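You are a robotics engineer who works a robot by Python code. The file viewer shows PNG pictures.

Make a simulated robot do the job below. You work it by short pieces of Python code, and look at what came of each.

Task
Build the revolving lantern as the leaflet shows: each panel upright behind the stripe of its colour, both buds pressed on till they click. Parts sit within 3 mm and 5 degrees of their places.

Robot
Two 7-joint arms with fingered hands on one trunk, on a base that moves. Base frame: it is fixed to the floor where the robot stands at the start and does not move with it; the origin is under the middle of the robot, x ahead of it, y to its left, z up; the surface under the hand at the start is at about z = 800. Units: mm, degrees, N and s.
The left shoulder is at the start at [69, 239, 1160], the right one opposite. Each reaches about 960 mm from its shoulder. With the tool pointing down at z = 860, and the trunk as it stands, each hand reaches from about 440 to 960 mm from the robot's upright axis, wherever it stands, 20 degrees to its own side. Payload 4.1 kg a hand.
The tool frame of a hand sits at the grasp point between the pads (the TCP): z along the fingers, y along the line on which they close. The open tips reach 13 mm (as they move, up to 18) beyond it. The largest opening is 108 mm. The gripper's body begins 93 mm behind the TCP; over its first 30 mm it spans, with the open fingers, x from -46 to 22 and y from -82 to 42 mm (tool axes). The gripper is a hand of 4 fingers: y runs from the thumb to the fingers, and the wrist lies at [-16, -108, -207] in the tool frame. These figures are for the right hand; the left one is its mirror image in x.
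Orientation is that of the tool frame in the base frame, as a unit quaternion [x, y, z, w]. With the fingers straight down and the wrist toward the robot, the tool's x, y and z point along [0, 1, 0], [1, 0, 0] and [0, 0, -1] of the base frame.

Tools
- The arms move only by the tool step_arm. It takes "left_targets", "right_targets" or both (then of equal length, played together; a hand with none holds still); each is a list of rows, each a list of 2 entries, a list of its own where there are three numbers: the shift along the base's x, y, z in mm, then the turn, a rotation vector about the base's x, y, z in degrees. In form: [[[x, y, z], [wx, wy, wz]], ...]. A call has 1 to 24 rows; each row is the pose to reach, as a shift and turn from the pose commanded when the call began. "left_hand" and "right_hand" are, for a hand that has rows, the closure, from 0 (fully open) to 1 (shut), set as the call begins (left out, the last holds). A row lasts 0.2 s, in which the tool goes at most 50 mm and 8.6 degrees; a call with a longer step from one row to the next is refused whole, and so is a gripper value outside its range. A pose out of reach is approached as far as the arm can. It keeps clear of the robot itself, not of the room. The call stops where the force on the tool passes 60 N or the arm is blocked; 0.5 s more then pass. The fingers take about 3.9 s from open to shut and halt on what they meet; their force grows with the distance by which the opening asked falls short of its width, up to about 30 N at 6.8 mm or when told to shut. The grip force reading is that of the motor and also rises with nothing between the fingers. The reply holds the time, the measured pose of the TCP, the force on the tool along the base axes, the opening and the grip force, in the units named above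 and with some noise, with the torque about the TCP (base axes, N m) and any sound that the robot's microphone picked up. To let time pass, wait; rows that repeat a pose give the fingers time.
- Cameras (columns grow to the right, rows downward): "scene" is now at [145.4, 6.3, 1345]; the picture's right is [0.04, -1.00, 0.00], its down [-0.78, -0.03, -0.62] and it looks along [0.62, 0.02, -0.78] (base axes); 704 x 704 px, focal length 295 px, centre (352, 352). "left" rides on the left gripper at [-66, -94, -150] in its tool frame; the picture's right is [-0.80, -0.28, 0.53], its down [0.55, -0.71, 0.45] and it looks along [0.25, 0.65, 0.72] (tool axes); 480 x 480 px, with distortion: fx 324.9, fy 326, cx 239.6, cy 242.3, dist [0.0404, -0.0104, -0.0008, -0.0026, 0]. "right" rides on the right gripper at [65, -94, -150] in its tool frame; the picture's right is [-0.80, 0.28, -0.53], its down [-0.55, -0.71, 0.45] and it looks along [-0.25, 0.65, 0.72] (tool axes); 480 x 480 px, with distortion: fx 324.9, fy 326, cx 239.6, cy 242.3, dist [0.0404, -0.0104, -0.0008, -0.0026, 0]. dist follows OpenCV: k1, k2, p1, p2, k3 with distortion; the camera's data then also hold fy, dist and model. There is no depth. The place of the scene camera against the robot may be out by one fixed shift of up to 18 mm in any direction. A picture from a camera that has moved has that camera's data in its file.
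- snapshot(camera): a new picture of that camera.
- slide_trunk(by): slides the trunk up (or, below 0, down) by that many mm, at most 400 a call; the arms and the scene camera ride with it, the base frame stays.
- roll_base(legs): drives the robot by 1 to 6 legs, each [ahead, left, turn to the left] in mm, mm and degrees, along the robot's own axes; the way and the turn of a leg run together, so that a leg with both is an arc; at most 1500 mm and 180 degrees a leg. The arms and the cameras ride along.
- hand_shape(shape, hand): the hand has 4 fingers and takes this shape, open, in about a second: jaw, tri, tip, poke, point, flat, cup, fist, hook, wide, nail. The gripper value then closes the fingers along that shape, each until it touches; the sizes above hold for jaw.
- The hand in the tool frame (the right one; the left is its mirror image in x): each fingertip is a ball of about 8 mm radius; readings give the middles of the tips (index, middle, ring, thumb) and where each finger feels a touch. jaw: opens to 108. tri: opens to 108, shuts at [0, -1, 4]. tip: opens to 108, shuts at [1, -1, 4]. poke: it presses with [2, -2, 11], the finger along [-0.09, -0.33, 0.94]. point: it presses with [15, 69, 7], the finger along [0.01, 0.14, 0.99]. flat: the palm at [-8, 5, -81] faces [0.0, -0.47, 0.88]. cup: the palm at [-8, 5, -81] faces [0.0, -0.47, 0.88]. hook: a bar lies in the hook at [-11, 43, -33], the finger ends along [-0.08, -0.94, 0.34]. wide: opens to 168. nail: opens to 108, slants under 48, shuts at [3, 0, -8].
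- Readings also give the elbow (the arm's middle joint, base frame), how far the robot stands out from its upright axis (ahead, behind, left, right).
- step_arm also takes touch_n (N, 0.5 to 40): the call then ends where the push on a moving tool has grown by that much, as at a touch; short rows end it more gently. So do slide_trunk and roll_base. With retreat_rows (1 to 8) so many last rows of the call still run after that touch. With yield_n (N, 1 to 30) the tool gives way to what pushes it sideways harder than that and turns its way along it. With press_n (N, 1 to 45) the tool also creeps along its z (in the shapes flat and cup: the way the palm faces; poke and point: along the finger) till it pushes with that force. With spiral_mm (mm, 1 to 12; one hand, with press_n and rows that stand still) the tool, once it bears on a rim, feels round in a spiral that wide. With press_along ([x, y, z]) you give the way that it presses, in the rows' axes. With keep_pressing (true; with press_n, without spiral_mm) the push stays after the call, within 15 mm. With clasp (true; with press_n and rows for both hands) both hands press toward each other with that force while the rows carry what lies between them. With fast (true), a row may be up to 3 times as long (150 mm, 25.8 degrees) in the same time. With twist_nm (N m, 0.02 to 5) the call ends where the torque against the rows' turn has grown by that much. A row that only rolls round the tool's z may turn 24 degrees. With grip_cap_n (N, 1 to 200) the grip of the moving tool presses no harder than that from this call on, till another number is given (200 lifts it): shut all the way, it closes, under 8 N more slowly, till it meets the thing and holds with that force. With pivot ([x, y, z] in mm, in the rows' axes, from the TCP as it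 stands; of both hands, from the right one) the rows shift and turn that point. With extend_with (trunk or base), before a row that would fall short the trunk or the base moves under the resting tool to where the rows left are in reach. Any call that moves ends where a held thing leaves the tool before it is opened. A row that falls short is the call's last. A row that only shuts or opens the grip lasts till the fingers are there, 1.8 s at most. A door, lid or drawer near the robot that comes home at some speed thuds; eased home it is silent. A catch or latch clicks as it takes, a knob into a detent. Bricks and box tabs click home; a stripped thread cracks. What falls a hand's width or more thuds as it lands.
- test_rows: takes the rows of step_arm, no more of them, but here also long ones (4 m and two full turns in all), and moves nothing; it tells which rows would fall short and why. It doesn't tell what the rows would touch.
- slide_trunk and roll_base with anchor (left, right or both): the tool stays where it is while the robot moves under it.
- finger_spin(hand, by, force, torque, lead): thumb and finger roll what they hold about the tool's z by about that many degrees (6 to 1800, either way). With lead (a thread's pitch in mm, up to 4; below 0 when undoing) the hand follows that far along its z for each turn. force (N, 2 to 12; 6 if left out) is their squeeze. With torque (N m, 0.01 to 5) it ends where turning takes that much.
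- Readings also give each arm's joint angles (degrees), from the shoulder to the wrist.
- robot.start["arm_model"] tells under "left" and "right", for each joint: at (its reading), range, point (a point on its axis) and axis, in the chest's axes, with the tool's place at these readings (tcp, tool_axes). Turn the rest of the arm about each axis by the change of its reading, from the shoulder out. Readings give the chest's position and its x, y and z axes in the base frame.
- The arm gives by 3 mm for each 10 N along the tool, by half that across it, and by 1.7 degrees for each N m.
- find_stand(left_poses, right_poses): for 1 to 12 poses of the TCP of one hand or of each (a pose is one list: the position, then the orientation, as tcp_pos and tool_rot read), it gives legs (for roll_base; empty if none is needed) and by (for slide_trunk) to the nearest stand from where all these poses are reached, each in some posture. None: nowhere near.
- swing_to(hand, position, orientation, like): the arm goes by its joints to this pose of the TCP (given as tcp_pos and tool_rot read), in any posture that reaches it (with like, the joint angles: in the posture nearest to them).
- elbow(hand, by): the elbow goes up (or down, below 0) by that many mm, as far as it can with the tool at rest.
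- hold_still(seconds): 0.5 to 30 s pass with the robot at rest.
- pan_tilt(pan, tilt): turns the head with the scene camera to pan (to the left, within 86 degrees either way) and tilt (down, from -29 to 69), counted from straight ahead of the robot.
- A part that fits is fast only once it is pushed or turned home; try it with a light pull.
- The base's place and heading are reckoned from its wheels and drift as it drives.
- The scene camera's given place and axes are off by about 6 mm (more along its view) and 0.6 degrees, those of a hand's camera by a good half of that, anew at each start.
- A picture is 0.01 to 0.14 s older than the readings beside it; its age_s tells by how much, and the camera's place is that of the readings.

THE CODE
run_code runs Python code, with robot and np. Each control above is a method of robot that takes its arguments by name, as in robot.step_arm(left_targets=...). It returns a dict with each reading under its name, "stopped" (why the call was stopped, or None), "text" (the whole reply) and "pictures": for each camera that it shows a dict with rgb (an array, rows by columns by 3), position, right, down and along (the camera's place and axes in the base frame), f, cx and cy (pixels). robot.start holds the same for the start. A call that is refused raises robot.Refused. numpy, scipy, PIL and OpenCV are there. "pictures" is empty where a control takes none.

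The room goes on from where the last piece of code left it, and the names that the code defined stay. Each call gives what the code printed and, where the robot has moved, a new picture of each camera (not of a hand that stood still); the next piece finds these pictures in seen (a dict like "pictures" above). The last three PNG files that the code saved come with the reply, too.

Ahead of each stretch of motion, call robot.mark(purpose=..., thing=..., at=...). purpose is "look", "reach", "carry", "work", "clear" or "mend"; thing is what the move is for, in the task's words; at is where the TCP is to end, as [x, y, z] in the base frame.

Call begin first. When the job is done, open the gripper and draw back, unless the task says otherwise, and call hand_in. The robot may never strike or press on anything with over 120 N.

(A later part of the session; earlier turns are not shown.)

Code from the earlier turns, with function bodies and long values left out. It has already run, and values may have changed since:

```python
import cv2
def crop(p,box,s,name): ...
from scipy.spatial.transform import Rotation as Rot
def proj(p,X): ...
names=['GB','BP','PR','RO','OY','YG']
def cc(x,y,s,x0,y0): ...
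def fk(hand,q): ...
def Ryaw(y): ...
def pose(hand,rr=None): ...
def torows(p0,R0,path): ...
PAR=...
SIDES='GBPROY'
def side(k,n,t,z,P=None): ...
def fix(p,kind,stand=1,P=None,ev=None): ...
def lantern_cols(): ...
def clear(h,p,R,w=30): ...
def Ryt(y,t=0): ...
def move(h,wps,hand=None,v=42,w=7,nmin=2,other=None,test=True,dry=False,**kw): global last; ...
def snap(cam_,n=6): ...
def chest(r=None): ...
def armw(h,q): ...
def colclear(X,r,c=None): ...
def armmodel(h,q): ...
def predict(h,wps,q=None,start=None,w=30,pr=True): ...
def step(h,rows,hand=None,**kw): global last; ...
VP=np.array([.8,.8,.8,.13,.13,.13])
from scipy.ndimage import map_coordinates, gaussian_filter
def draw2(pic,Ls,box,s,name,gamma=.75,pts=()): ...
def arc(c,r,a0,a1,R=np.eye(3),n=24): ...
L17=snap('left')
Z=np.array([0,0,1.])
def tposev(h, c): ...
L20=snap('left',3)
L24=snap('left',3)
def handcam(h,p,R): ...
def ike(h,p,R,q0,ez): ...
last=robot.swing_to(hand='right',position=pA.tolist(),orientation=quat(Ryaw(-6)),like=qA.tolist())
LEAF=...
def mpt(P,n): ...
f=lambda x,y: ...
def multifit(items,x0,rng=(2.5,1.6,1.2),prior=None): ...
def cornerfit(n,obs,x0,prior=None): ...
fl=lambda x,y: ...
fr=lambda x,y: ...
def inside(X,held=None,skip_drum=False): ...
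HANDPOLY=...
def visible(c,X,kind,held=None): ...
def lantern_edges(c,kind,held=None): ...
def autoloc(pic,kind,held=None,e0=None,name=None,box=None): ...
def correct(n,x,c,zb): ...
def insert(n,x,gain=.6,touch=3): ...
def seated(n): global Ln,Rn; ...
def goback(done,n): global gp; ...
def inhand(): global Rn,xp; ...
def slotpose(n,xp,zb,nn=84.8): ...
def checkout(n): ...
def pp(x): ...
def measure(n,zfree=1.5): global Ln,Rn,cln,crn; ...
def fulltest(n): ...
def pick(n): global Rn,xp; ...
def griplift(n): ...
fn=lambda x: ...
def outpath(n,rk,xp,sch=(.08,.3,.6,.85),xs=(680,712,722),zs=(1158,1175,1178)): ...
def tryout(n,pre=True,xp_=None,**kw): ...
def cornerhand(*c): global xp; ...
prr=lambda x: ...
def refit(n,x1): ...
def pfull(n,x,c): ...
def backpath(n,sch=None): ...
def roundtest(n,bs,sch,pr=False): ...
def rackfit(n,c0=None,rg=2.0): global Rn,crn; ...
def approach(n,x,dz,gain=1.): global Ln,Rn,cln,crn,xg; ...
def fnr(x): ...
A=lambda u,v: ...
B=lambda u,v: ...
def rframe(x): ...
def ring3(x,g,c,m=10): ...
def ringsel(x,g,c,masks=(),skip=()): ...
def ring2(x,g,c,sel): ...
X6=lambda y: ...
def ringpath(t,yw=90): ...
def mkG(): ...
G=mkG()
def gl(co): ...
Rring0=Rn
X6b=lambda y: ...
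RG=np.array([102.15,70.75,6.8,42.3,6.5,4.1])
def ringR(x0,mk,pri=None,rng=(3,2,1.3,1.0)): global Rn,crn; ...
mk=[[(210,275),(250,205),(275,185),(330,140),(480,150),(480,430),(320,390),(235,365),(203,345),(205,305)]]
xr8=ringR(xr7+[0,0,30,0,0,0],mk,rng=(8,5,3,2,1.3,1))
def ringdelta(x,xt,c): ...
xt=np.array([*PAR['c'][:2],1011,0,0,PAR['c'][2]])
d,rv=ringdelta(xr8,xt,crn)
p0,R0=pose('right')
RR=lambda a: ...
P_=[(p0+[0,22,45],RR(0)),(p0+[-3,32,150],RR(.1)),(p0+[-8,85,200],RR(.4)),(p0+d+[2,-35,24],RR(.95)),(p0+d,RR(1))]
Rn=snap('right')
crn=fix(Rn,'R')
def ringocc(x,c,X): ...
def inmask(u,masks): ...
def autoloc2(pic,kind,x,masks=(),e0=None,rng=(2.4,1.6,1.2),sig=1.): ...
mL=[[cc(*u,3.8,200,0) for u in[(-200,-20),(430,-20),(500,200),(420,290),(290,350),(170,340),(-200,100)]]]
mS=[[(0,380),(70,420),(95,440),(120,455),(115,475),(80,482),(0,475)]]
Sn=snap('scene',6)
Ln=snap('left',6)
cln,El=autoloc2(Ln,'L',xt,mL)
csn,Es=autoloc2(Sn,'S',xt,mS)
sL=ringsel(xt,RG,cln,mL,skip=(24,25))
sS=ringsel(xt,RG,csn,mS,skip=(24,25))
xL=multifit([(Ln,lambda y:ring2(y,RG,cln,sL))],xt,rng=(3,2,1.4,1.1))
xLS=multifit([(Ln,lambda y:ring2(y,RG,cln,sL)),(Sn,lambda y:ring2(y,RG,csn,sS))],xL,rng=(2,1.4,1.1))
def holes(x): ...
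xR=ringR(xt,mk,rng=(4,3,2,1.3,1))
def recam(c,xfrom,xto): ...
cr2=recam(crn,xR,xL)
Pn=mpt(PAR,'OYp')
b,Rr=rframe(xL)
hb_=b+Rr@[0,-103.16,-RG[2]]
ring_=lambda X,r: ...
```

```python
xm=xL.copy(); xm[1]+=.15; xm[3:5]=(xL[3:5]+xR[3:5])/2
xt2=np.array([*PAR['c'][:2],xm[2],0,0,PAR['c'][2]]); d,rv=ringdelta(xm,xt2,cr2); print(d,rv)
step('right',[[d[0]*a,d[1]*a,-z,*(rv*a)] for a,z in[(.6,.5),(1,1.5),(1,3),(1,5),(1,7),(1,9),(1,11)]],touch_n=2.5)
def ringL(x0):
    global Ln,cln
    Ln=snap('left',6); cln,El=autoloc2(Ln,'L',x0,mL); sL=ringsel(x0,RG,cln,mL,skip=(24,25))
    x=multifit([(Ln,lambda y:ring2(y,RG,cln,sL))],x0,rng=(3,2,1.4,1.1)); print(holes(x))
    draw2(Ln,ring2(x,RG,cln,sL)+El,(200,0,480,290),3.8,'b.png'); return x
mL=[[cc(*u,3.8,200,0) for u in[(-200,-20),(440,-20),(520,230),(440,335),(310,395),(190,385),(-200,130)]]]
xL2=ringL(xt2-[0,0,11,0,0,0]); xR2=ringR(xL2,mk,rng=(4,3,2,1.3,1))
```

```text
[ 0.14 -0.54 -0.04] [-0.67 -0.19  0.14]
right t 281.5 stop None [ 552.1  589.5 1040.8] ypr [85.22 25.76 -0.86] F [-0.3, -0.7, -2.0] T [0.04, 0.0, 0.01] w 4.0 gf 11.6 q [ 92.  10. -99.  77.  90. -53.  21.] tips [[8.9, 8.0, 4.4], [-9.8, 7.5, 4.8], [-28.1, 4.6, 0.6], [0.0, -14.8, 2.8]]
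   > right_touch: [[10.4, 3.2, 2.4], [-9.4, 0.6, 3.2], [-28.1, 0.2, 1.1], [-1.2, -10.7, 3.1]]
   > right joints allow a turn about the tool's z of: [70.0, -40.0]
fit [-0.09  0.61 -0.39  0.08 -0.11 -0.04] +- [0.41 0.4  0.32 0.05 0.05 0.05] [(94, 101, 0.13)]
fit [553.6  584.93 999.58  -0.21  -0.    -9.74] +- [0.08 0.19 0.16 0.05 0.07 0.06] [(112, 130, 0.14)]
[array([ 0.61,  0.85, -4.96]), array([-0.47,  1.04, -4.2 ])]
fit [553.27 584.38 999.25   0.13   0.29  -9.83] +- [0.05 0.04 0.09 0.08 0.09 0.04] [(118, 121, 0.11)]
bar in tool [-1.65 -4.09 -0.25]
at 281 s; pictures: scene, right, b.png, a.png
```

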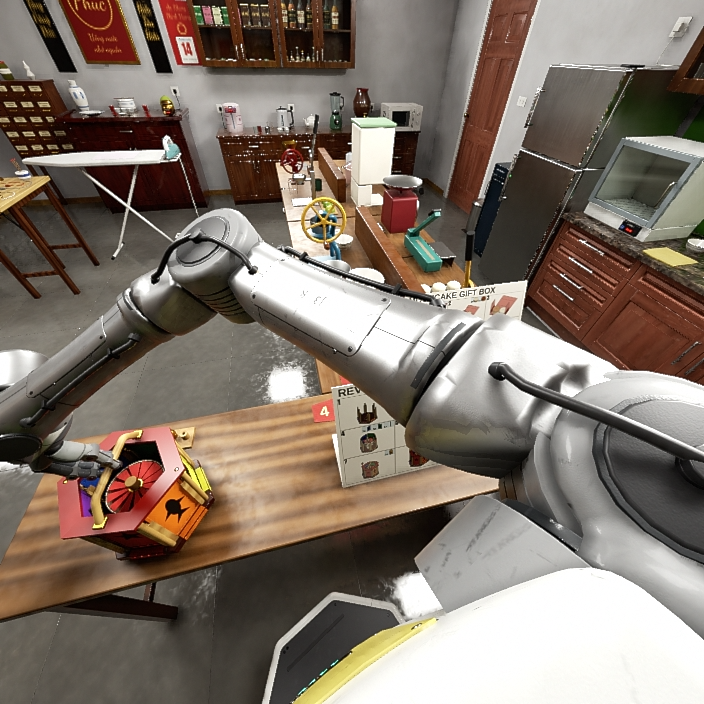

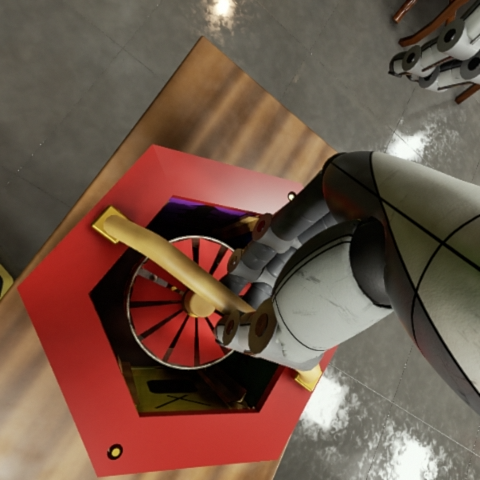

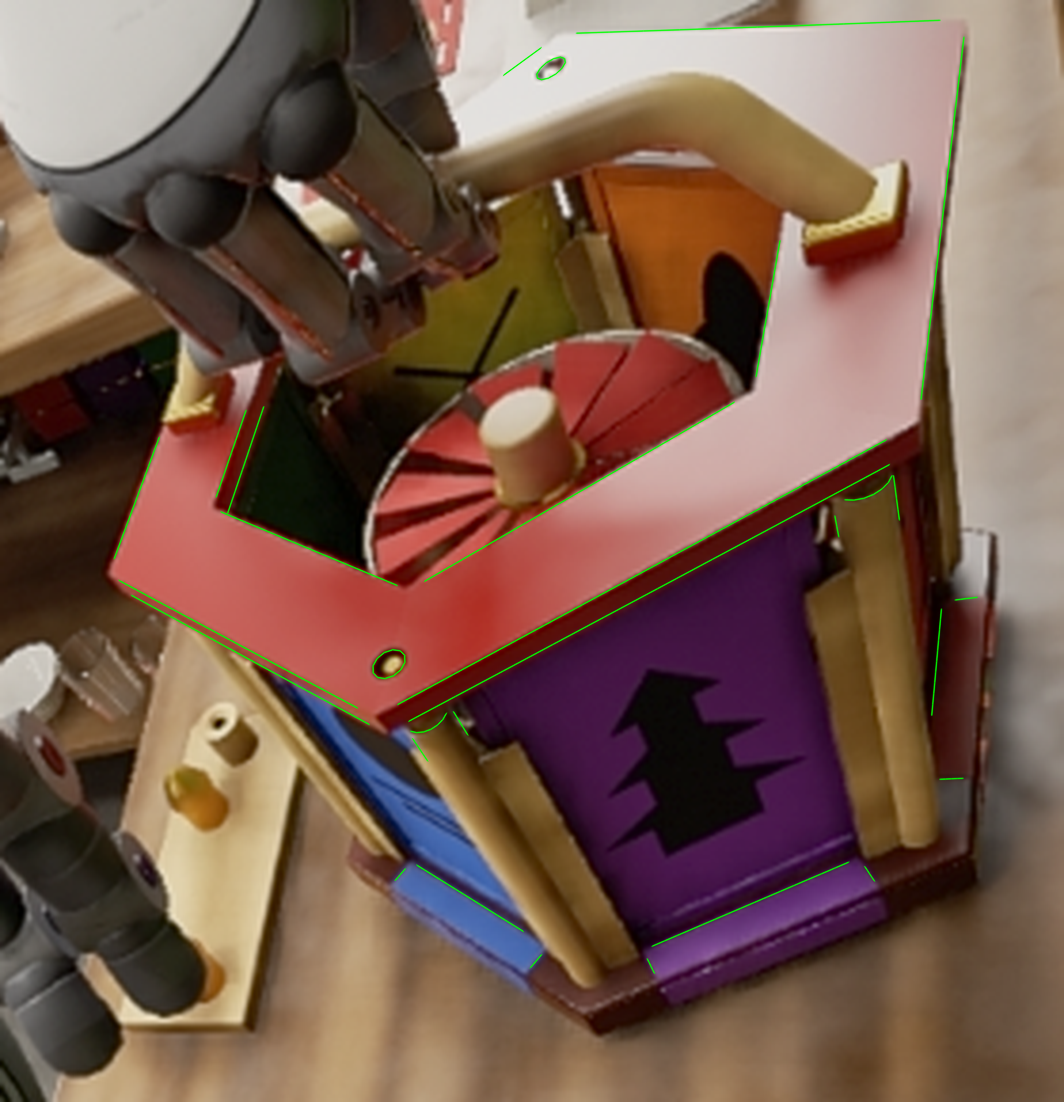

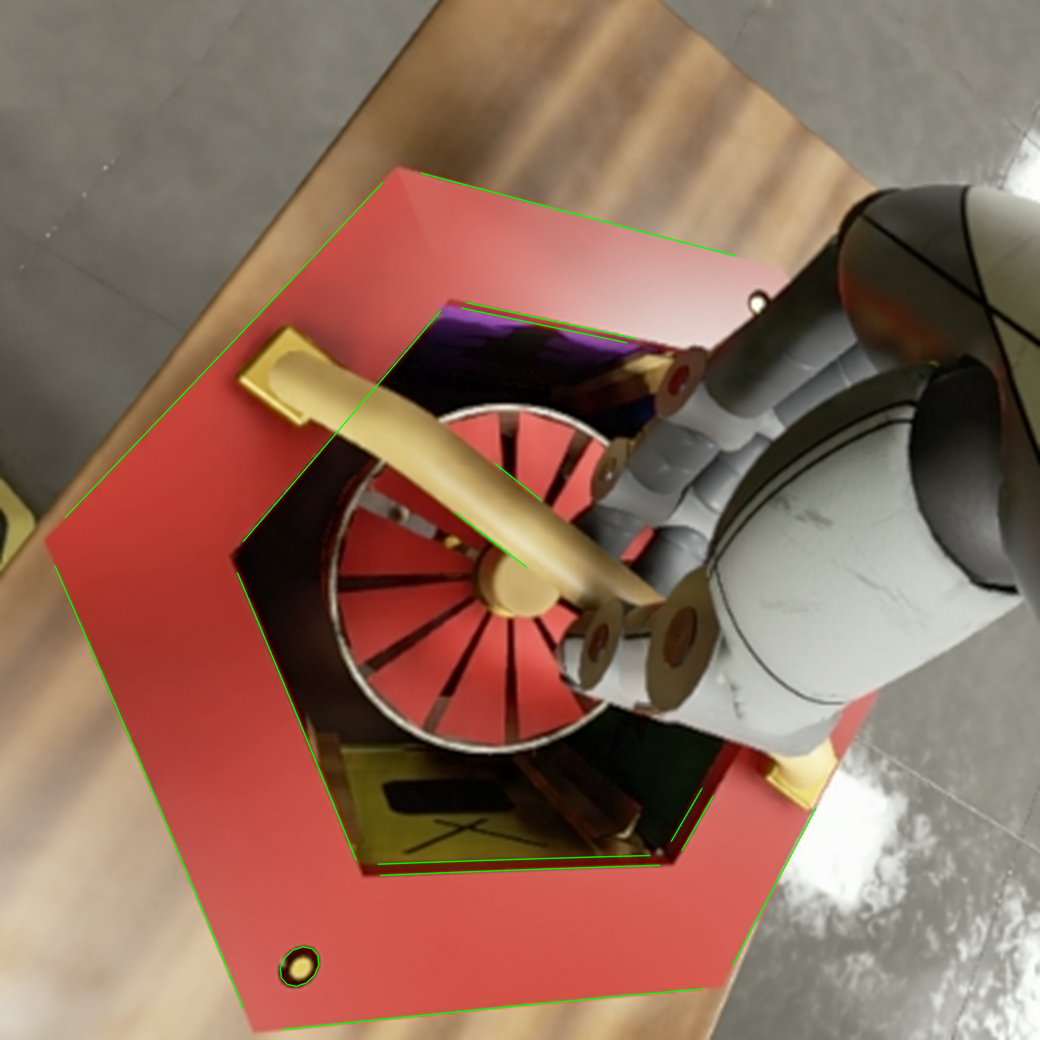

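```python
step('right',[[0,-.4,-z] for z in (2,5,8,11,13,14.3,15.2,16)],touch_n=2.5)
mL=[[cc(*u,3.8,200,0) for u in[(-200,-20),(450,-20),(545,290),(470,390),(345,445),(225,435),(-200,160)]]]
xL3=ringL(xL2-[0,.4,15,0,0,0]); xR3=ringR(xL3,mk,rng=(4,3,2,1.3,1))
```

```text
right t 283.4 stop stopped in row 7 (right hand): the force on the tool changed by as much as was asked; the commanded pose now lies on the row's line, as far along as the tool got [ 553.2  587.7 1027.9] ypr [85.22 25.76 -0.86] F [0.7, 0.9, -0.3] T [0.01, -0.03, -0.02] w 3.9 gf 11.6 q [  90.    9. -100.   76.   89.  -53.   20.] tips [[8.9, 8.0, 4.4], [-10.4, 7.2, 3.9], [-27.2, 6.0, 0.7], [0.0, -14.8, 2.8]]
   > right_touch: [[10.3, 2.9, 2.9], [-8.5, 1.9, 2.7], [-27.2, 0.4, 1.2], [-0.3, -10.7, 2.4]]
   > right joints allow a turn about the tool's z of: [80.0, -40.0]
   > stopped in row 7 (right hand): the force on the tool changed by as much as was asked; the commanded pose now lies on the row's line, as far along as the tool got
fit [-0.06  0.13 -0.27  0.05 -0.1   0.04] +- [0.5  0.57 0.47 0.07 0.07 0.05] [(81, 83, 0.11)]
fit [554.12 584.46 986.65  -0.15   0.02  -9.52] +- [0.11 0.23 0.2  0.07 0.07 0.06] [(121, 131, 0.21)]
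[array([  0.74,   0.46, -17.79]), array([  0.43,   0.51, -17.24])]
fit [554.55 584.78 986.57   0.13   0.04  -9.57] +- [0.05 0.04 0.09 0.08 0.09 0.04] [(113, 120, 0.11)]
bar in tool [-1.58 -3.98 -0.3 ]
at 283 s; pictures: scene, right, b.png, a.png
```

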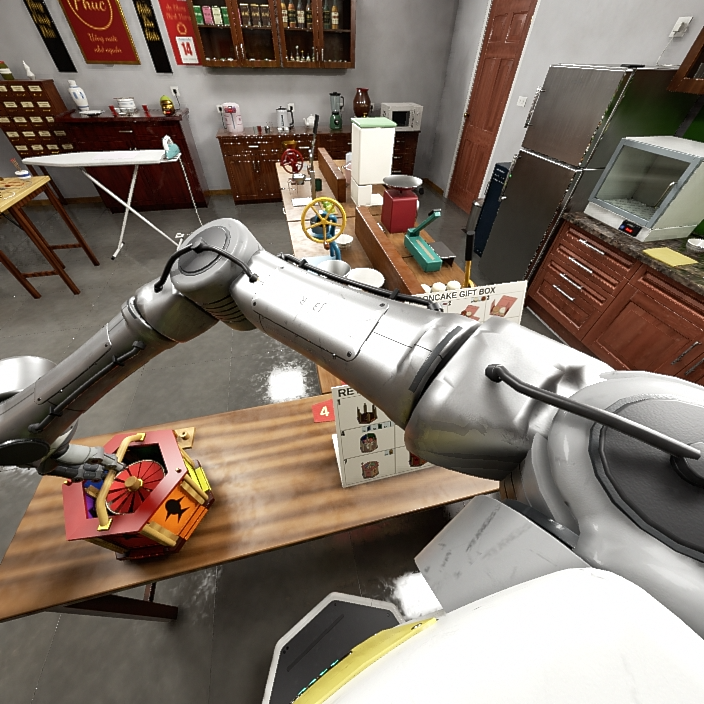

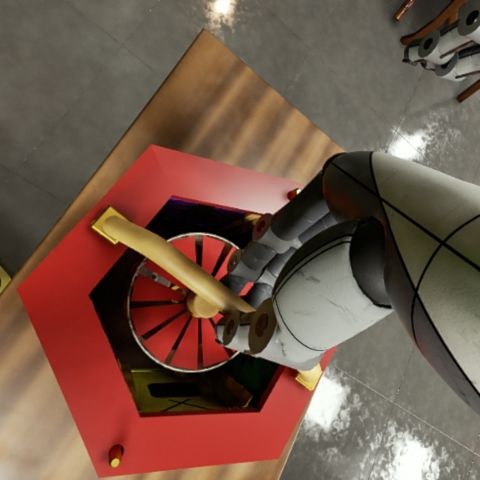

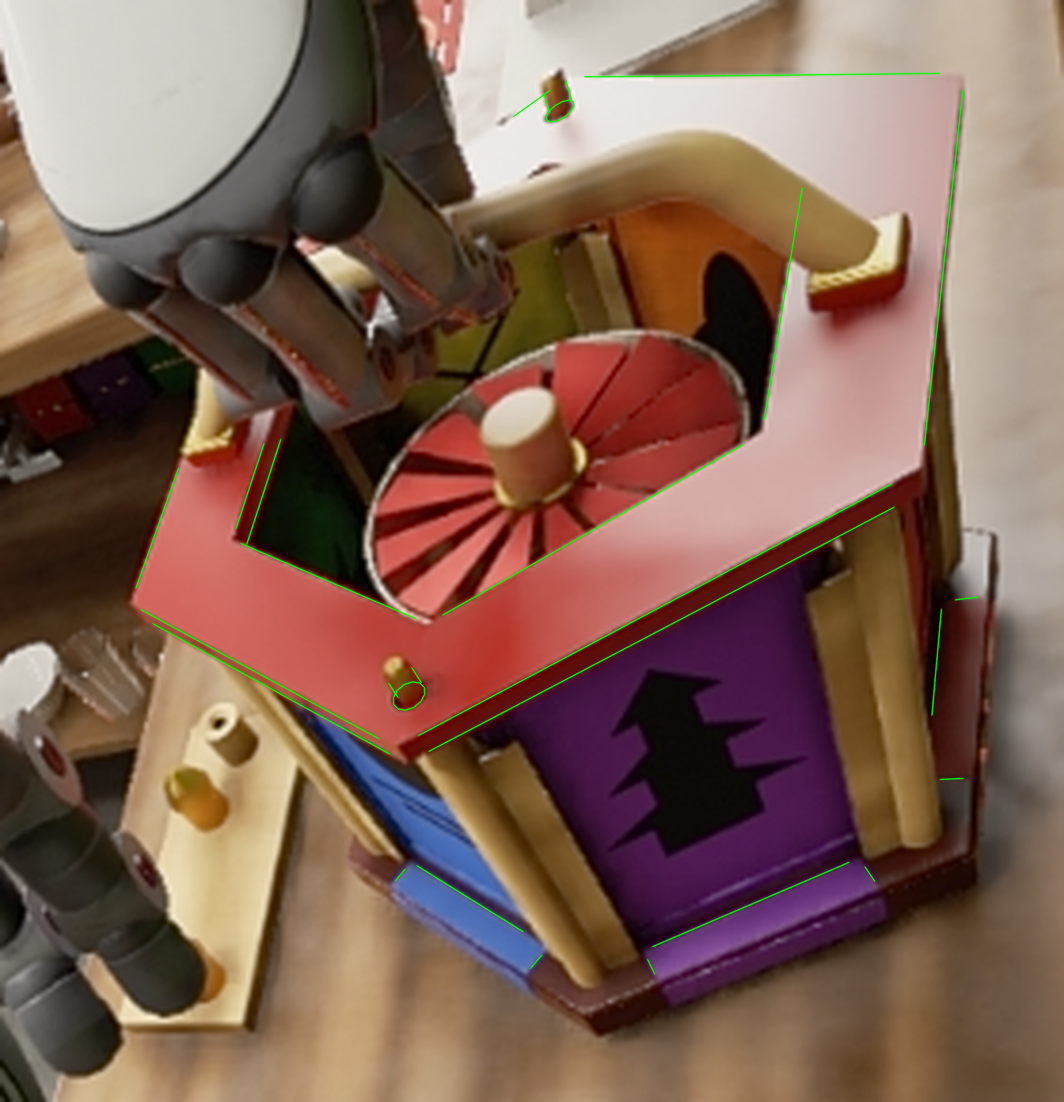

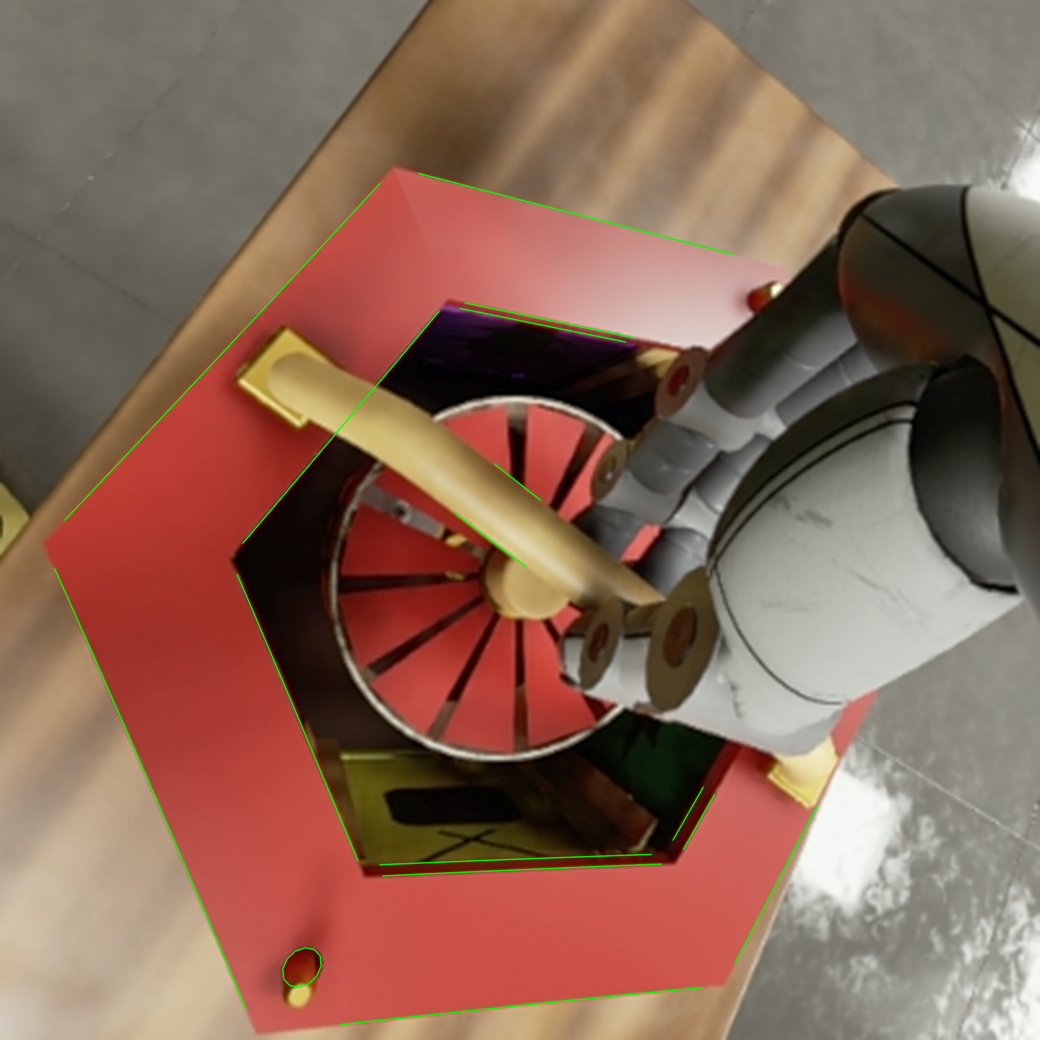

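```python
from PIL import Image
bR=np.array([741,580,830.]); bL=np.array([732,666,830.]); tiles=[]
for nm in ['L%d'%i for i in range(0,34)]+['Rring0']:
    if nm not in globals() or not isinstance(globals()[nm],dict): continue
    pic=globals()[nm]; c_=fix(pic,nm[0])
    for X,lab in((bR,'R'),(bL,'L')):
        u=proj(c_,X); v=c_['position']-X; D=np.linalg.norm(v)
        if u.min()>15 and u.max()<465 and -v@c_['along']>.5*D and D<420: tiles.append((D,nm,lab,u,np.degrees(np.arcsin(v[2]/D))))
tiles.sort(key=lambda a:a[0]); sheet=Image.new('RGB',(1200,1000))
for i,(D,nm,lab,u,el) in enumerate(tiles[:30]):
    r=int(32*325/D)+4; print(i,nm,lab,round(D),round(el),u.round())
    sheet.paste(Image.fromarray(np.clip(globals()[nm]['rgb'],0,255).astype(np.uint8)).crop((int(u[0])-r,int(u[1])-r,int(u[0])+r,int(u[1])+r)).resize((200,200),Image.BICUBIC),(i%6*200,i//6*200))
sheet.save('a.png')
```

```text
0 L6 R 181 62 [302. 252.]
1 L7 R 184 63 [305. 258.]
2 L5 R 185 62 [300. 253.]
3 L6 L 198 54 [200. 368.]
4 L7 L 201 55 [205. 374.]
5 L5 L 202 54 [200. 367.]
6 L13 R 232 59 [258. 374.]
7 L14 R 232 59 [258. 374.]
8 L4 R 253 71 [338. 290.]
9 L4 L 266 64 [261. 376.]
10 L15 R 268 64 [284. 381.]
11 L24 L 268 54 [346. 210.]
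12 L23 L 268 54 [346. 210.]
13 L22 L 290 57 [357. 228.]
14 L12 R 297 67 [302. 387.]
15 L20 L 307 45 [281. 193.]
16 L21 L 307 45 [281. 193.]
17 L24 R 317 43 [376. 121.]
18 L23 R 317 43 [376. 122.]
19 L22 R 336 47 [384. 144.]
20 L19 L 338 50 [296. 215.]
21 L10 R 349 31 [ 32. 401.]
22 L9 R 357 33 [ 50. 400.]
23 L20 R 358 37 [301. 121.]
24 L21 R 358 37 [301. 121.]
25 L17 L 359 36 [ 97. 399.]
26 L17 R 367 35 [126. 306.]
27 L16 L 381 40 [126. 402.]
28 L19 R 386 42 [313. 147.]
29 L16 R 388 39 [149. 316.]
at 283 s; pictures: a.png
```

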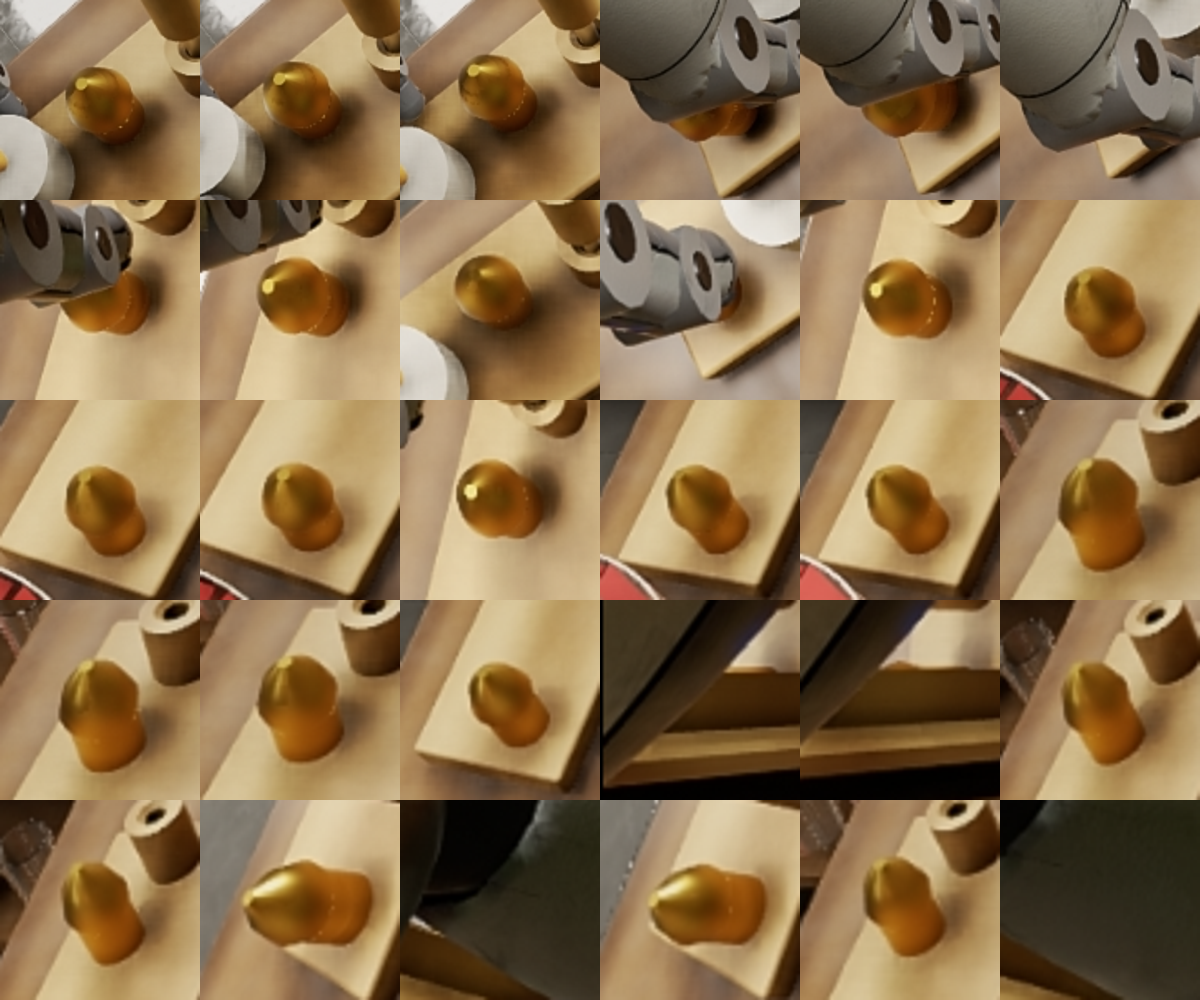

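```python
def ortho(pic,c,X0,half=18,z0=-14,z1=50,s=9):
    v=c['position']-(X0+[0,0,20]); v/=np.linalg.norm(v); w=np.cross(Z,v); w/=np.linalg.norm(w); up=np.cross(v,w); ce=up[2]
    a,b_=np.meshgrid(np.arange(-half,half,1/s),np.arange(z1,z0,-1/s)); Pq=X0+a[...,None]*w+b_[...,None]*Z
    u=proj(c,Pq.reshape(-1,3)).reshape(*a.shape,2)-.5
    im=np.stack([map_coordinates(pic['rgb'][...,i].astype(float),[u[...,1],u[...,0]],order=3,mode='nearest') for i in range(3)],-1); im=(255*(np.clip(im,0,255)/255)**.8).astype(np.uint8).copy()
    for zz in range(-10,z1,10): cv2.line(im,(0,int((z1-zz)*s)),(14,int((z1-zz)*s)),(0,0,255),1); cv2.line(im,(int(half*s)-5,int((z1-zz)*s)),(int(half*s)+5,int((z1-zz)*s)),(0,0,255),1)
    for xx in(-10,0,10): cv2.line(im,(int((half+xx)*s),0),(int((half+xx)*s),im.shape[0]),(0,160,255),1)
    return im,np.degrees(np.arcsin(v[2]))
ims=[]
for pic,k,X in[(L17,'L',bL),(L20,'L',bR),(L24,'L',bR),(Rring0,'R',bL)]:
    im,el=ortho(pic,fix(pic,k),X-[0,0,19]); ims.append(im); print(el)
Image.fromarray(np.concatenate(ims,1)).save('a.png')
```

```text
36.179701549304525
37.226276878581366
42.800799315394755
31.95624964187548
at 283 s; pictures: a.png
```

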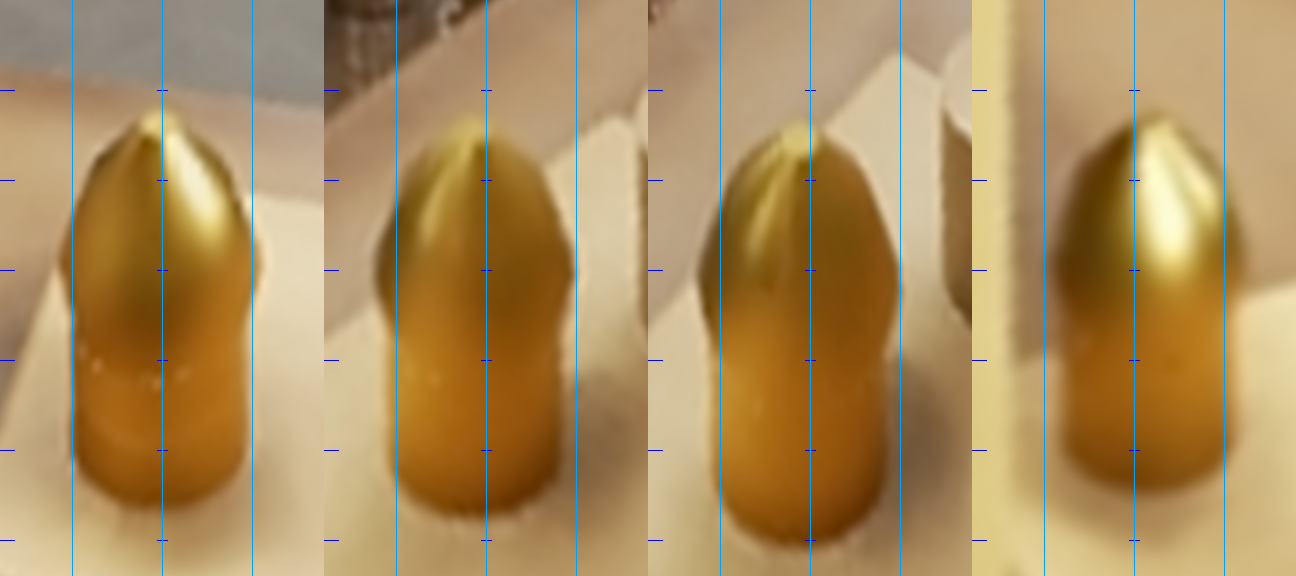

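```python
c0=np.array([*PAR['c'][:2],812.]); tl=[]
for nm in ['L%d'%i for i in range(0,34)]+['R%d'%i for i in range(0,12)]+['S%d'%i for i in range(0,30)]+['Rring0']:
    if nm not in globals() or not isinstance(globals()[nm],dict) or 'rgb' not in globals()[nm]: continue
    pic=globals()[nm]; c_=fix(pic,nm[0]); u=proj(c_,c0); v=c_['position']-c0; D=np.linalg.norm(v); N=pic['rgb'].shape[0]
    if u.min()>0 and u.max()<N and -v@c_['along']>.4*D: tl.append((np.degrees(np.arcsin(v[2]/D)),D,nm,u))
tl.sort(key=lambda a:a[0]); sheet=Image.new('RGB',(1200,800))
for i,(el,D,nm,u) in enumerate(tl[:6]):
    r=int(170*325/D); print(nm,round(el),round(D))
    sheet.paste(Image.fromarray((255*(np.clip(globals()[nm]['rgb'],0,255)/255.)**.6).astype(np.uint8)).crop((int(u[0])-r,int(u[1])-r,int(u[0])+r,int(u[1])+r)).resize((400,400),Image.BICUBIC),(i%3*400,i//3*400))
sheet.save('a.png')
```

```text
S0 36 880
S1 41 895
Rring0 43 443
S2 44 908
L30 53 501
L29 53 503
at 283 s; pictures: a.png
```

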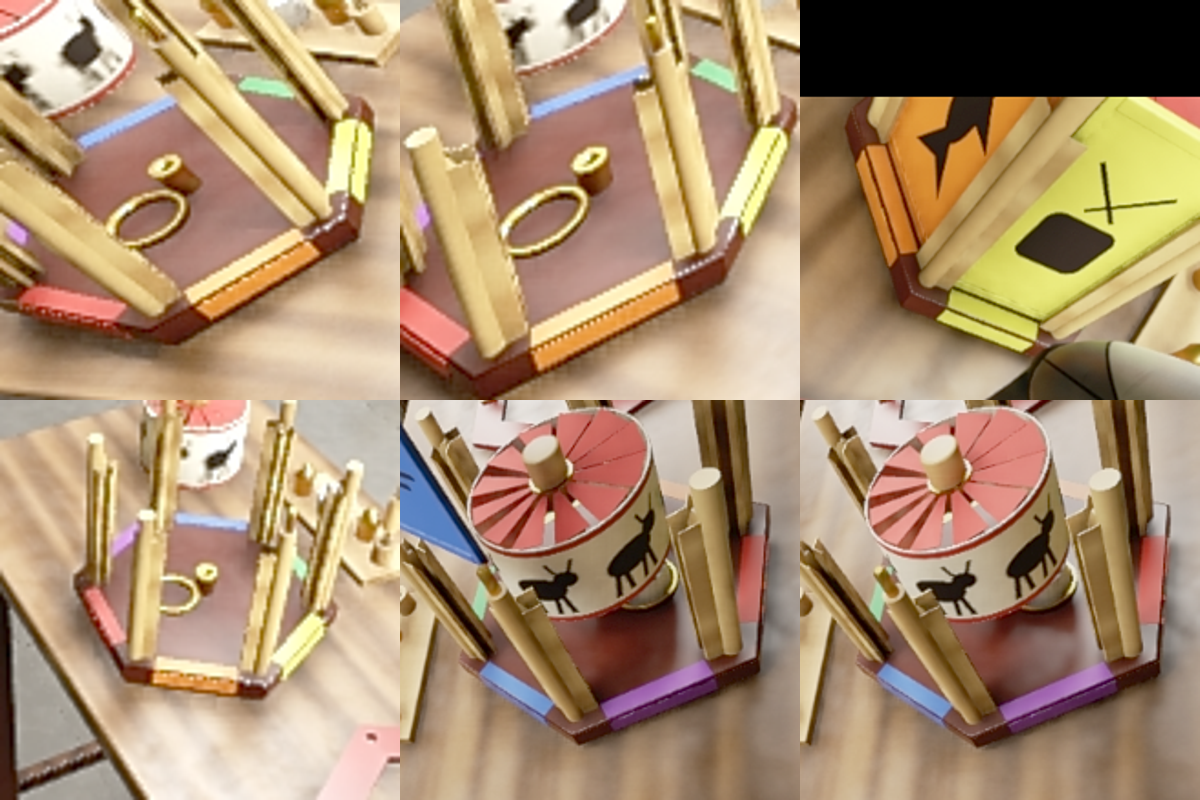

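```python
print(G['left']['D'].max(), G['left']['S'], last['chest position'], last['left_joint angles'], last['left_elbow'], last['right_elbow'])
```

```text
727.1306077864426 [ 65.19 231.32   8.33] [48.9, 251.4, 1410.9] [65.1, 60.5, -72.4, 68.7, 125.6, -61.4, -72.8] [213.5, 842.5, 1382.8] [533.8, 258.8, 1403.8]
at 283 s; pictures: none, as the robot has not moved
```

```python
_lc=lantern_cols()
def mkcols():
    b,Rr=rframe([*PAR['c'][:2],986,0,0,PAR['c'][2]]); c=[]
    for k in range(6):
        a=np.radians(60*k); nn=np.array([np.cos(a),np.sin(a),0]); tt=np.array([-np.sin(a),np.cos(a),0])
        for u in np.linspace(-1,1,9): c.append((*(b+Rr@(92*(nn+u*tt/np.sqrt(3)))),12))
    for s in np.linspace(-90,90,25): c.append((*(b+Rr@[s,0,np.interp(abs(s),[0,58,92],[49,49,12])]),7.5))
    return np.r_[_lc[6:8],np.array(c)]
LC2=mkcols()
def lantern_cols(): return LC2
_chest=chest; DZ=0
def chest(r=None):
    c,Rc=_chest(r); return c+[0,0,DZ],Rc
rgL=G['left']['rg']
for DZ in (-130,-165,-200):
    for yw in (-45,-55,-65,-75):
        out=[]
        for X in (bR,bL):
            P0=np.array([X[0],X[1],828.5]); best=None
            for ez in (1150,1200,1250,1300):
                q=ike('left',P0,Ryaw(yw),np.array([65,30,-80,45,110,-40,-60.]),ez); pp_,RR_,_=fk('left',q); c_,Rc_=chest(); err=np.linalg.norm(Rc_@pp_+c_-P0)
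                ok=err<1.5 and (q>rgL[:,0]).all() and (q<rgL[:,1]).all(); cl=colclear(*armmodel('left',q))
                if ok: out.append('%d:%d'%(armw('left',q)[0][3][2],cl))
            out.append('hand %d |'%clear('left',P0,Ryaw(yw),32))
        print(DZ,yw,' '.join(out))
DZ=0
```

```text
-130 -45 1150:14 1200:21 hand -8 | 1150:48 1200:67 1208:70 1209:69 hand -4 |
-130 -55 1150:32 1199:34 1210:34 hand -14 | hand 14 |
-130 -65 hand -16 | hand 35 |
-130 -75 hand -3 | hand 49 |
-165 -45 1150:12 1200:18 hand -8 | 1150:48 1200:64 hand -4 |
-165 -55 1150:31 1200:35 hand -14 | 1150:59 1176:75 1178:76 1180:77 hand 14 |
-165 -65 1150:44 1179:48 1180:48 1182:47 hand -16 | hand 35 |
-165 -75 hand -3 | hand 49 |
-200 -45 1150:11 1200:16 hand -8 | 1150:48 1200:63 hand -4 |
-200 -55 1150:30 1200:35 hand -14 | 1150:61 hand 14 |
-200 -65 1150:46 hand -16 | 1130:52 1136:57 hand 35 |
-200 -75 1132:23 1138:31 1142:36 hand -3 | hand 49 |
at 283 s; pictures: none, as the robot has not moved
```

```python
DA=0; AX=np.array([*last['robot x, y, heading'][:2],0])
Rz=lambda a:Rot.from_euler('z',a,degrees=True).as_matrix()
def chest(r=None):
    c,Rc=_chest(r); return Rz(DA)@(c-AX)+AX+[0,0,DZ],Rz(DA)@Rc
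for DA,DZ in ((-22,-190),(-26,-160),(-26,-200),(-30,-160)):
    for X,yws in ((bR,(-90,-100,-110)),(bL,(-70,-85))):
        for yw in yws:
            out=[]; P0=np.array([X[0],X[1],828.5])
            for ez in (1050,1100,1150,1200,1250):
                q=ike('left',P0,Ryaw(yw),np.array([65,30,-80,45,110,-40,-60.]),ez); pp_,RR_,_=fk('left',q); c_,Rc_=chest(); err=np.linalg.norm(Rc_@pp_+c_-P0)
                ok=err<1.5 and (q>rgL[:,0]).all() and (q<rgL[:,1]).all(); cl=colclear(*armmodel('left',q))
                if ok: out.append('%d:%d'%(armw('left',q)[0][3][2],cl)); qq=q
            print(DA,DZ,X[:2],yw,' '.join(out),'hand %d'%clear('left',P0,Ryaw(yw),32),qq.round() if out else '')
DA=DZ=0
```

```text
-22 -190 [741. 580.] -90 1050:6 1100:43 1149:67 1200:80 hand 28 [ 72.  55. -91.  59. 142. -61. -91.]
-22 -190 [741. 580.] -100 1050:3 1100:36 1150:72 1199:88 hand 48 [  74.   50.  -97.   50.  148.  -69. -103.]
-22 -190 [741. 580.] -110 1049:-33 1100:34 1150:69 1200:87 hand 48 [  79.   42. -113.   37.  162.  -78. -119.]
-22 -190 [732. 666.] -70 1050:32 1100:57 1149:76 1200:94 hand 46 [ 65.  65. -85.  63. 139. -53. -79.]
-22 -190 [732. 666.] -85 1049:16 1100:56 1150:83 1200:108 hand 43 [ 71.  58. -94.  49. 149. -66. -99.]
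-26 -160 [741. 580.] -90 1049:4 1100:41 1150:67 1200:79 hand 28 [ 62.  60. -80.  61. 135. -61. -89.]
-26 -160 [741. 580.] -100 1050:-6 1100:34 1150:71 1200:86 hand 48 [  65.   56.  -84.   53.  138.  -69. -101.]
-26 -160 [741. 580.] -110 1054:-42 1100:30 1150:69 1200:89 hand 48 [  69.   51.  -91.   45.  142.  -76. -112.]
-26 -160 [732. 666.] -70 1050:27 1100:54 1149:75 1200:94 hand 46 [ 54.  68. -73.  64. 133. -53. -78.]
-26 -160 [732. 666.] -85 1049:5 1100:52 1150:82 1200:107 hand 43 [ 60.  62. -80.  52. 140. -65. -97.]
-26 -200 [741. 580.] -90 1050:9 1100:44 1150:68 1200:79 hand 28 [ 69.  63. -88.  65. 140. -60. -89.]
-26 -200 [741. 580.] -100 1050:2 1100:38 1150:72 1200:87 hand 48 [  72.   59.  -92.   58.  144.  -67. -100.]
-26 -200 [741. 580.] -110 1050:0 1100:34 1150:75 1200:91 hand 48 [  75.   54.  -99.   50.  148.  -75. -111.]
-26 -200 [732. 666.] -70 1050:37 1100:59 1150:77 1200:94 hand 46 [ 61.  72. -82.  68. 138. -52. -78.]
-26 -200 [732. 666.] -85 1050:28 1100:61 1150:85 1200:108 hand 43 [ 67.  66. -89.  56. 146. -64. -96.]
-30 -160 [741. 580.] -90 1050:5 1100:42 1150:67 1200:78 1250:81 hand 28 [  73.   63. -107.   60.  160.  -55. -103.]
-30 -160 [741. 580.] -100 1050:3 1100:35 1150:71 1200:86 hand 48 [ 60.  62. -79.  59. 135. -67. -99.]
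-30 -160 [741. 580.] -110 1049:-22 1100:32 1150:72 1200:92 hand 48 [  63.   59.  -83.   52.  138.  -75. -109.]
-30 -160 [732. 666.] -70 1049:29 1100:55 1150:75 1200:93 1250:106 hand 46 [  66.   72. -101.   63.  159.  -48.  -93.]
-30 -160 [732. 666.] -85 1050:12 1100:55 1150:82 1200:107 hand 43 [ 54.  69. -74.  57. 137. -65. -95.]
at 283 s; pictures: none, as the robot has not moved
```

```python
for TCPo,yo in [((455,330,1070),50),((455,330,1070),42),((440,350,1075),38)]:
    Po=np.array(TCPo,float); Ro=Ryaw(yo); hc=handcam('right',Po,Ro); print(TCPo,yo,'cam',hc['position'].round())
    for k in('OYp','BPp'):
        X=mpt(PAR,k); v=hc['position']-X; u=proj(hc,np.array([X-[0,0,12],X+[0,0,45]])); print('  ',k,u.round().tolist(),'D',round(np.linalg.norm(v)),'az',round(np.degrees(np.arctan2(v[1],v[0]))%360),'el',round(np.degrees(np.arcsin(v[2]/np.linalg.norm(v)))),[round(cv2.pointPolygonTest(HANDPOLY.astype(np.float32),(float(a),float(b_)),True)) for a,b_ in u])
    Pp=Rz(24)@(Po-AX)+AX+[0,0,160]; Rp_=Rz(24)@Ro; p0,R0=pose('right')
    P_=[(p0+[0,0,45],R0),((p0+Pp)/2+[0,0,35],Ryt((85+yo+24)/2,13)),(Pp,Rp_)]; q=predict('right',P_,w=30)
    print(robot.test_rows(right_targets=torows(p0,R0,P_))['text'].split('\n')[0])
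    DA,DZ=-24,-160; print('   after: elbow',armw('right',q)[0][3].round(),'leaflet',round(colclear(*armmodel('right',q),LEAF))); DA=DZ=0
pl,Rl=pose('left'); ql=np.array(last['left_joint angles'])
for DA,DZ in [(-6,0),(-12,0),(-18,0),(-24,0),(-24,-80),(-24,-160)]:
    P1=Rz(DA)@(pl-AX)+AX+[0,0,DZ]; print(DA,DZ,P1.round(),'hand',round(clear('left',P1,Rz(DA)@Rl,47)),'arm',round(colclear(*armmodel('left',ql))))
predict('left',[(np.array([741,580,828.5]),Ryaw(-98))],q=ql,start=(P1,Rz(DA)@Rl),w=34)
DA=DZ=0
```

```text
(455, 330, 1070) 50 cam [ 345.  300. 1221.]
   OYp [[214.0, 183.0], [243.0, 147.0]] D 346 az 224 el 40 [-47, -53]
   BPp [[193.0, 55.0], [214.0, 14.0]] D 499 az 240 el 27 [-156, -176]
  pred [ 553.  588. 1073.] [ 94.  11. -97.  78.  92. -56.  20.] elbow [ 540.  260. 1431.] arm 194 hand 4 leaflet 287
  pred [ 469.  539. 1164.] [100.  28. -96. 115.  70. -50.  57.] elbow [ 573.  170. 1505.] arm 238 hand 26 leaflet 314
  pred [ 384.  491. 1230.] [ 98.  35. -91. 140.  47. -62.  86.] elbow [ 582.  124. 1512.] arm 340 hand 125 leaflet 344
every row is in reach
   after: elbow [ 487.  -85. 1352.] leaflet 203
(455, 330, 1070) 42 cam [ 342.  316. 1221.]
   OYp [[193.0, 173.0], [220.0, 135.0]] D 340 az 221 el 41 [-70, -77]
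   BPp [[155.0, 35.0], [172.0, -13.0]] D 489 az 238 el 27 [-196, -222]
  pred [ 553.  588. 1073.] [ 94.  11. -97.  78.  92. -56.  20.] elbow [ 540.  260. 1431.] arm 194 hand 4 leaflet 287
  pred [ 469.  539. 1164.] [100.  28. -97. 115.  69. -51.  62.] elbow [ 572.  172. 1506.] arm 238 hand 26 leaflet 314
  pred [ 384.  491. 1230.] [100.  33. -92. 140.  46. -67.  96.] elbow [ 578.  139. 1519.] arm 341 hand 125 leaflet 345
every row is in reach
   after: elbow [ 489.  -70. 1359.] leaflet 209
(440, 350, 1075) 38 cam [ 327.  344. 1226.]
   OYp [[201.0, 186.0], [228.0, 151.0]] D 340 az 213 el 42 [-57, -59]
   BPp [[150.0, 44.0], [167.0, -3.0]] D 478 az 235 el 29 [-192, -218]
  pred [ 553.  588. 1073.] [ 94.  11. -97.  78.  92. -56.  20.] elbow [ 540.  260. 1431.] arm 194 hand 4 leaflet 287
  pred [ 458.  545. 1166.] [101.  27. -97. 116.  68. -52.  66.] elbow [ 569.  181. 1508.] arm 237 hand 26 leaflet 314
  pred [ 362.  503. 1235.] [103.  29. -92. 140.  48. -72. 103.] elbow [ 566.  173. 1530.] arm 341 hand 126 leaflet 351
every row is in reach
   after: elbow [ 492.  -35. 1370.] leaflet 221
-6 0 [ 632.  763. 1060.] hand 85 arm 286
-12 0 [ 683.  698. 1060.] hand 73 arm 264
-18 0 [ 727.  629. 1060.] hand 86 arm 260
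-24 0 [ 764.  555. 1060.] hand 111 arm 249
-24 -80 [764. 555. 980.] hand 89 arm 183
-24 -160 [764. 555. 900.] hand 61 arm 119
  pred [741. 580. 828.] [ 60.  53. -70.  54. 126. -72. -94.] elbow [ 458.  690. 1172.] arm 77 hand 39 leaflet 453
at 283 s; pictures: scene
```

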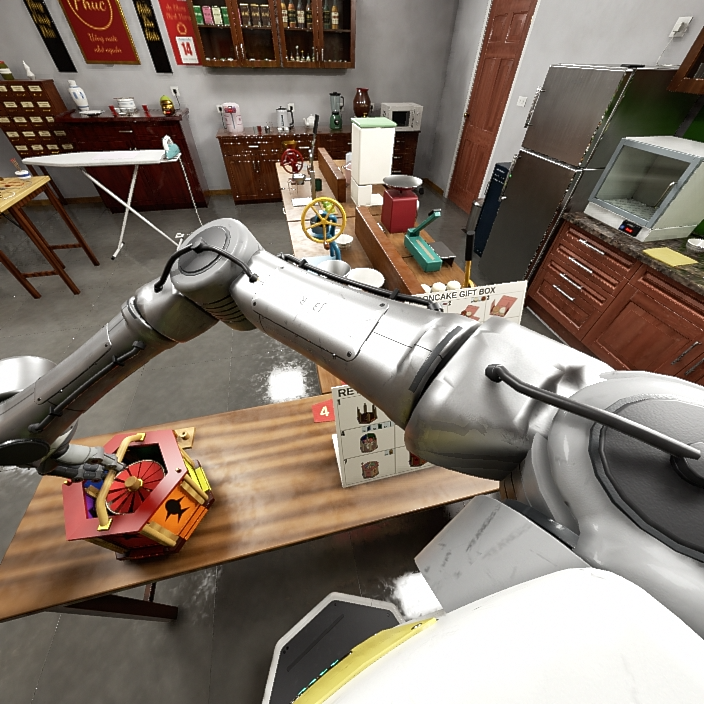

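```python
Po=np.array([468,328,1065.]); Ro=Ryaw(54); Pp=Rz(24)@(Po-AX)+AX+[0,0,160]; Rp_=Rz(24)@Ro
robot.mark(purpose="clear",thing="top ring",at=Pp.round().tolist())
step('right',[[0,0,0]],hand=0.69); assert last['right_gripper_width']>26
p0,R0=pose('right')
P_=[(p0+[0,0,45],R0),((p0+Pp)/2+[0,0,25],Ryt(81,13)),(Pp,Rp_)]
move('right',P_,v=40)
q=np.array(last['right_joint angles']); DA,DZ=-24,-160; print('after: elbow',armw('right',q)[0][3].round(),'leaflet',round(colclear(*armmodel('right',q),LEAF))); DA=DZ=0
mL=[]; xL4=ringL(xL3-[0,0,.7,0,0,0]); Lring=Ln; clring=cln
```

```text
right t 285.1 stop None [ 552.5  588.  1027.3] ypr [85.22 25.76 -0.86] F [0.5, 0.5, 0.2] T [-0.01, -0.03, 0.02] w 32.3 gf 0.0 q [  90.    9. -100.   76.   89.  -53.   20.] tips [[8.4, 23.6, 5.0], [-10.2, 23.7, 3.3], [-27.4, 25.2, -0.6], [-2.5, -25.4, 2.8]]
   > left_mean force: [0.18, -0.05, 0.05]
   > right_mean force: [0.2, 0.09, 0.07]
   > right joints allow a turn about the tool's z of: [80.0, -40.0]
right t 287.4 stop None [ 397.5  493.  1225.1] ypr [78.07 -0.1   0.13] F [0.4, -0.3, 0.7] T [0.02, 0.03, -0.01] w 31.7 gf 0.2 q [ 96.  37. -91. 138.  47. -59.  80.] tips [[8.4, 23.6, 5.0], [-10.2, 23.7, 3.3], [-27.4, 25.2, -0.6], [-1.9, -25.1, 2.3]]
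   > right joints allow a turn about the tool's z of: [100.0, -40.0]
after: elbow [ 485. -100. 1341.] leaflet 195
fit [ 0.2  -0.02 -0.04  0.05 -0.13  0.06] +- [0.51 0.57 0.45 0.07 0.07 0.05] [(78, 83, 0.1)]
fit [553.7  584.19 986.22  -0.11  -0.02  -9.51] +- [0.1  0.23 0.2  0.07 0.07 0.06] [(136, 147, 0.2)]
[array([  0.31,   0.19, -18.15]), array([  0.03,   0.24, -17.75])]
at 287 s; pictures: scene, right, b.png
```

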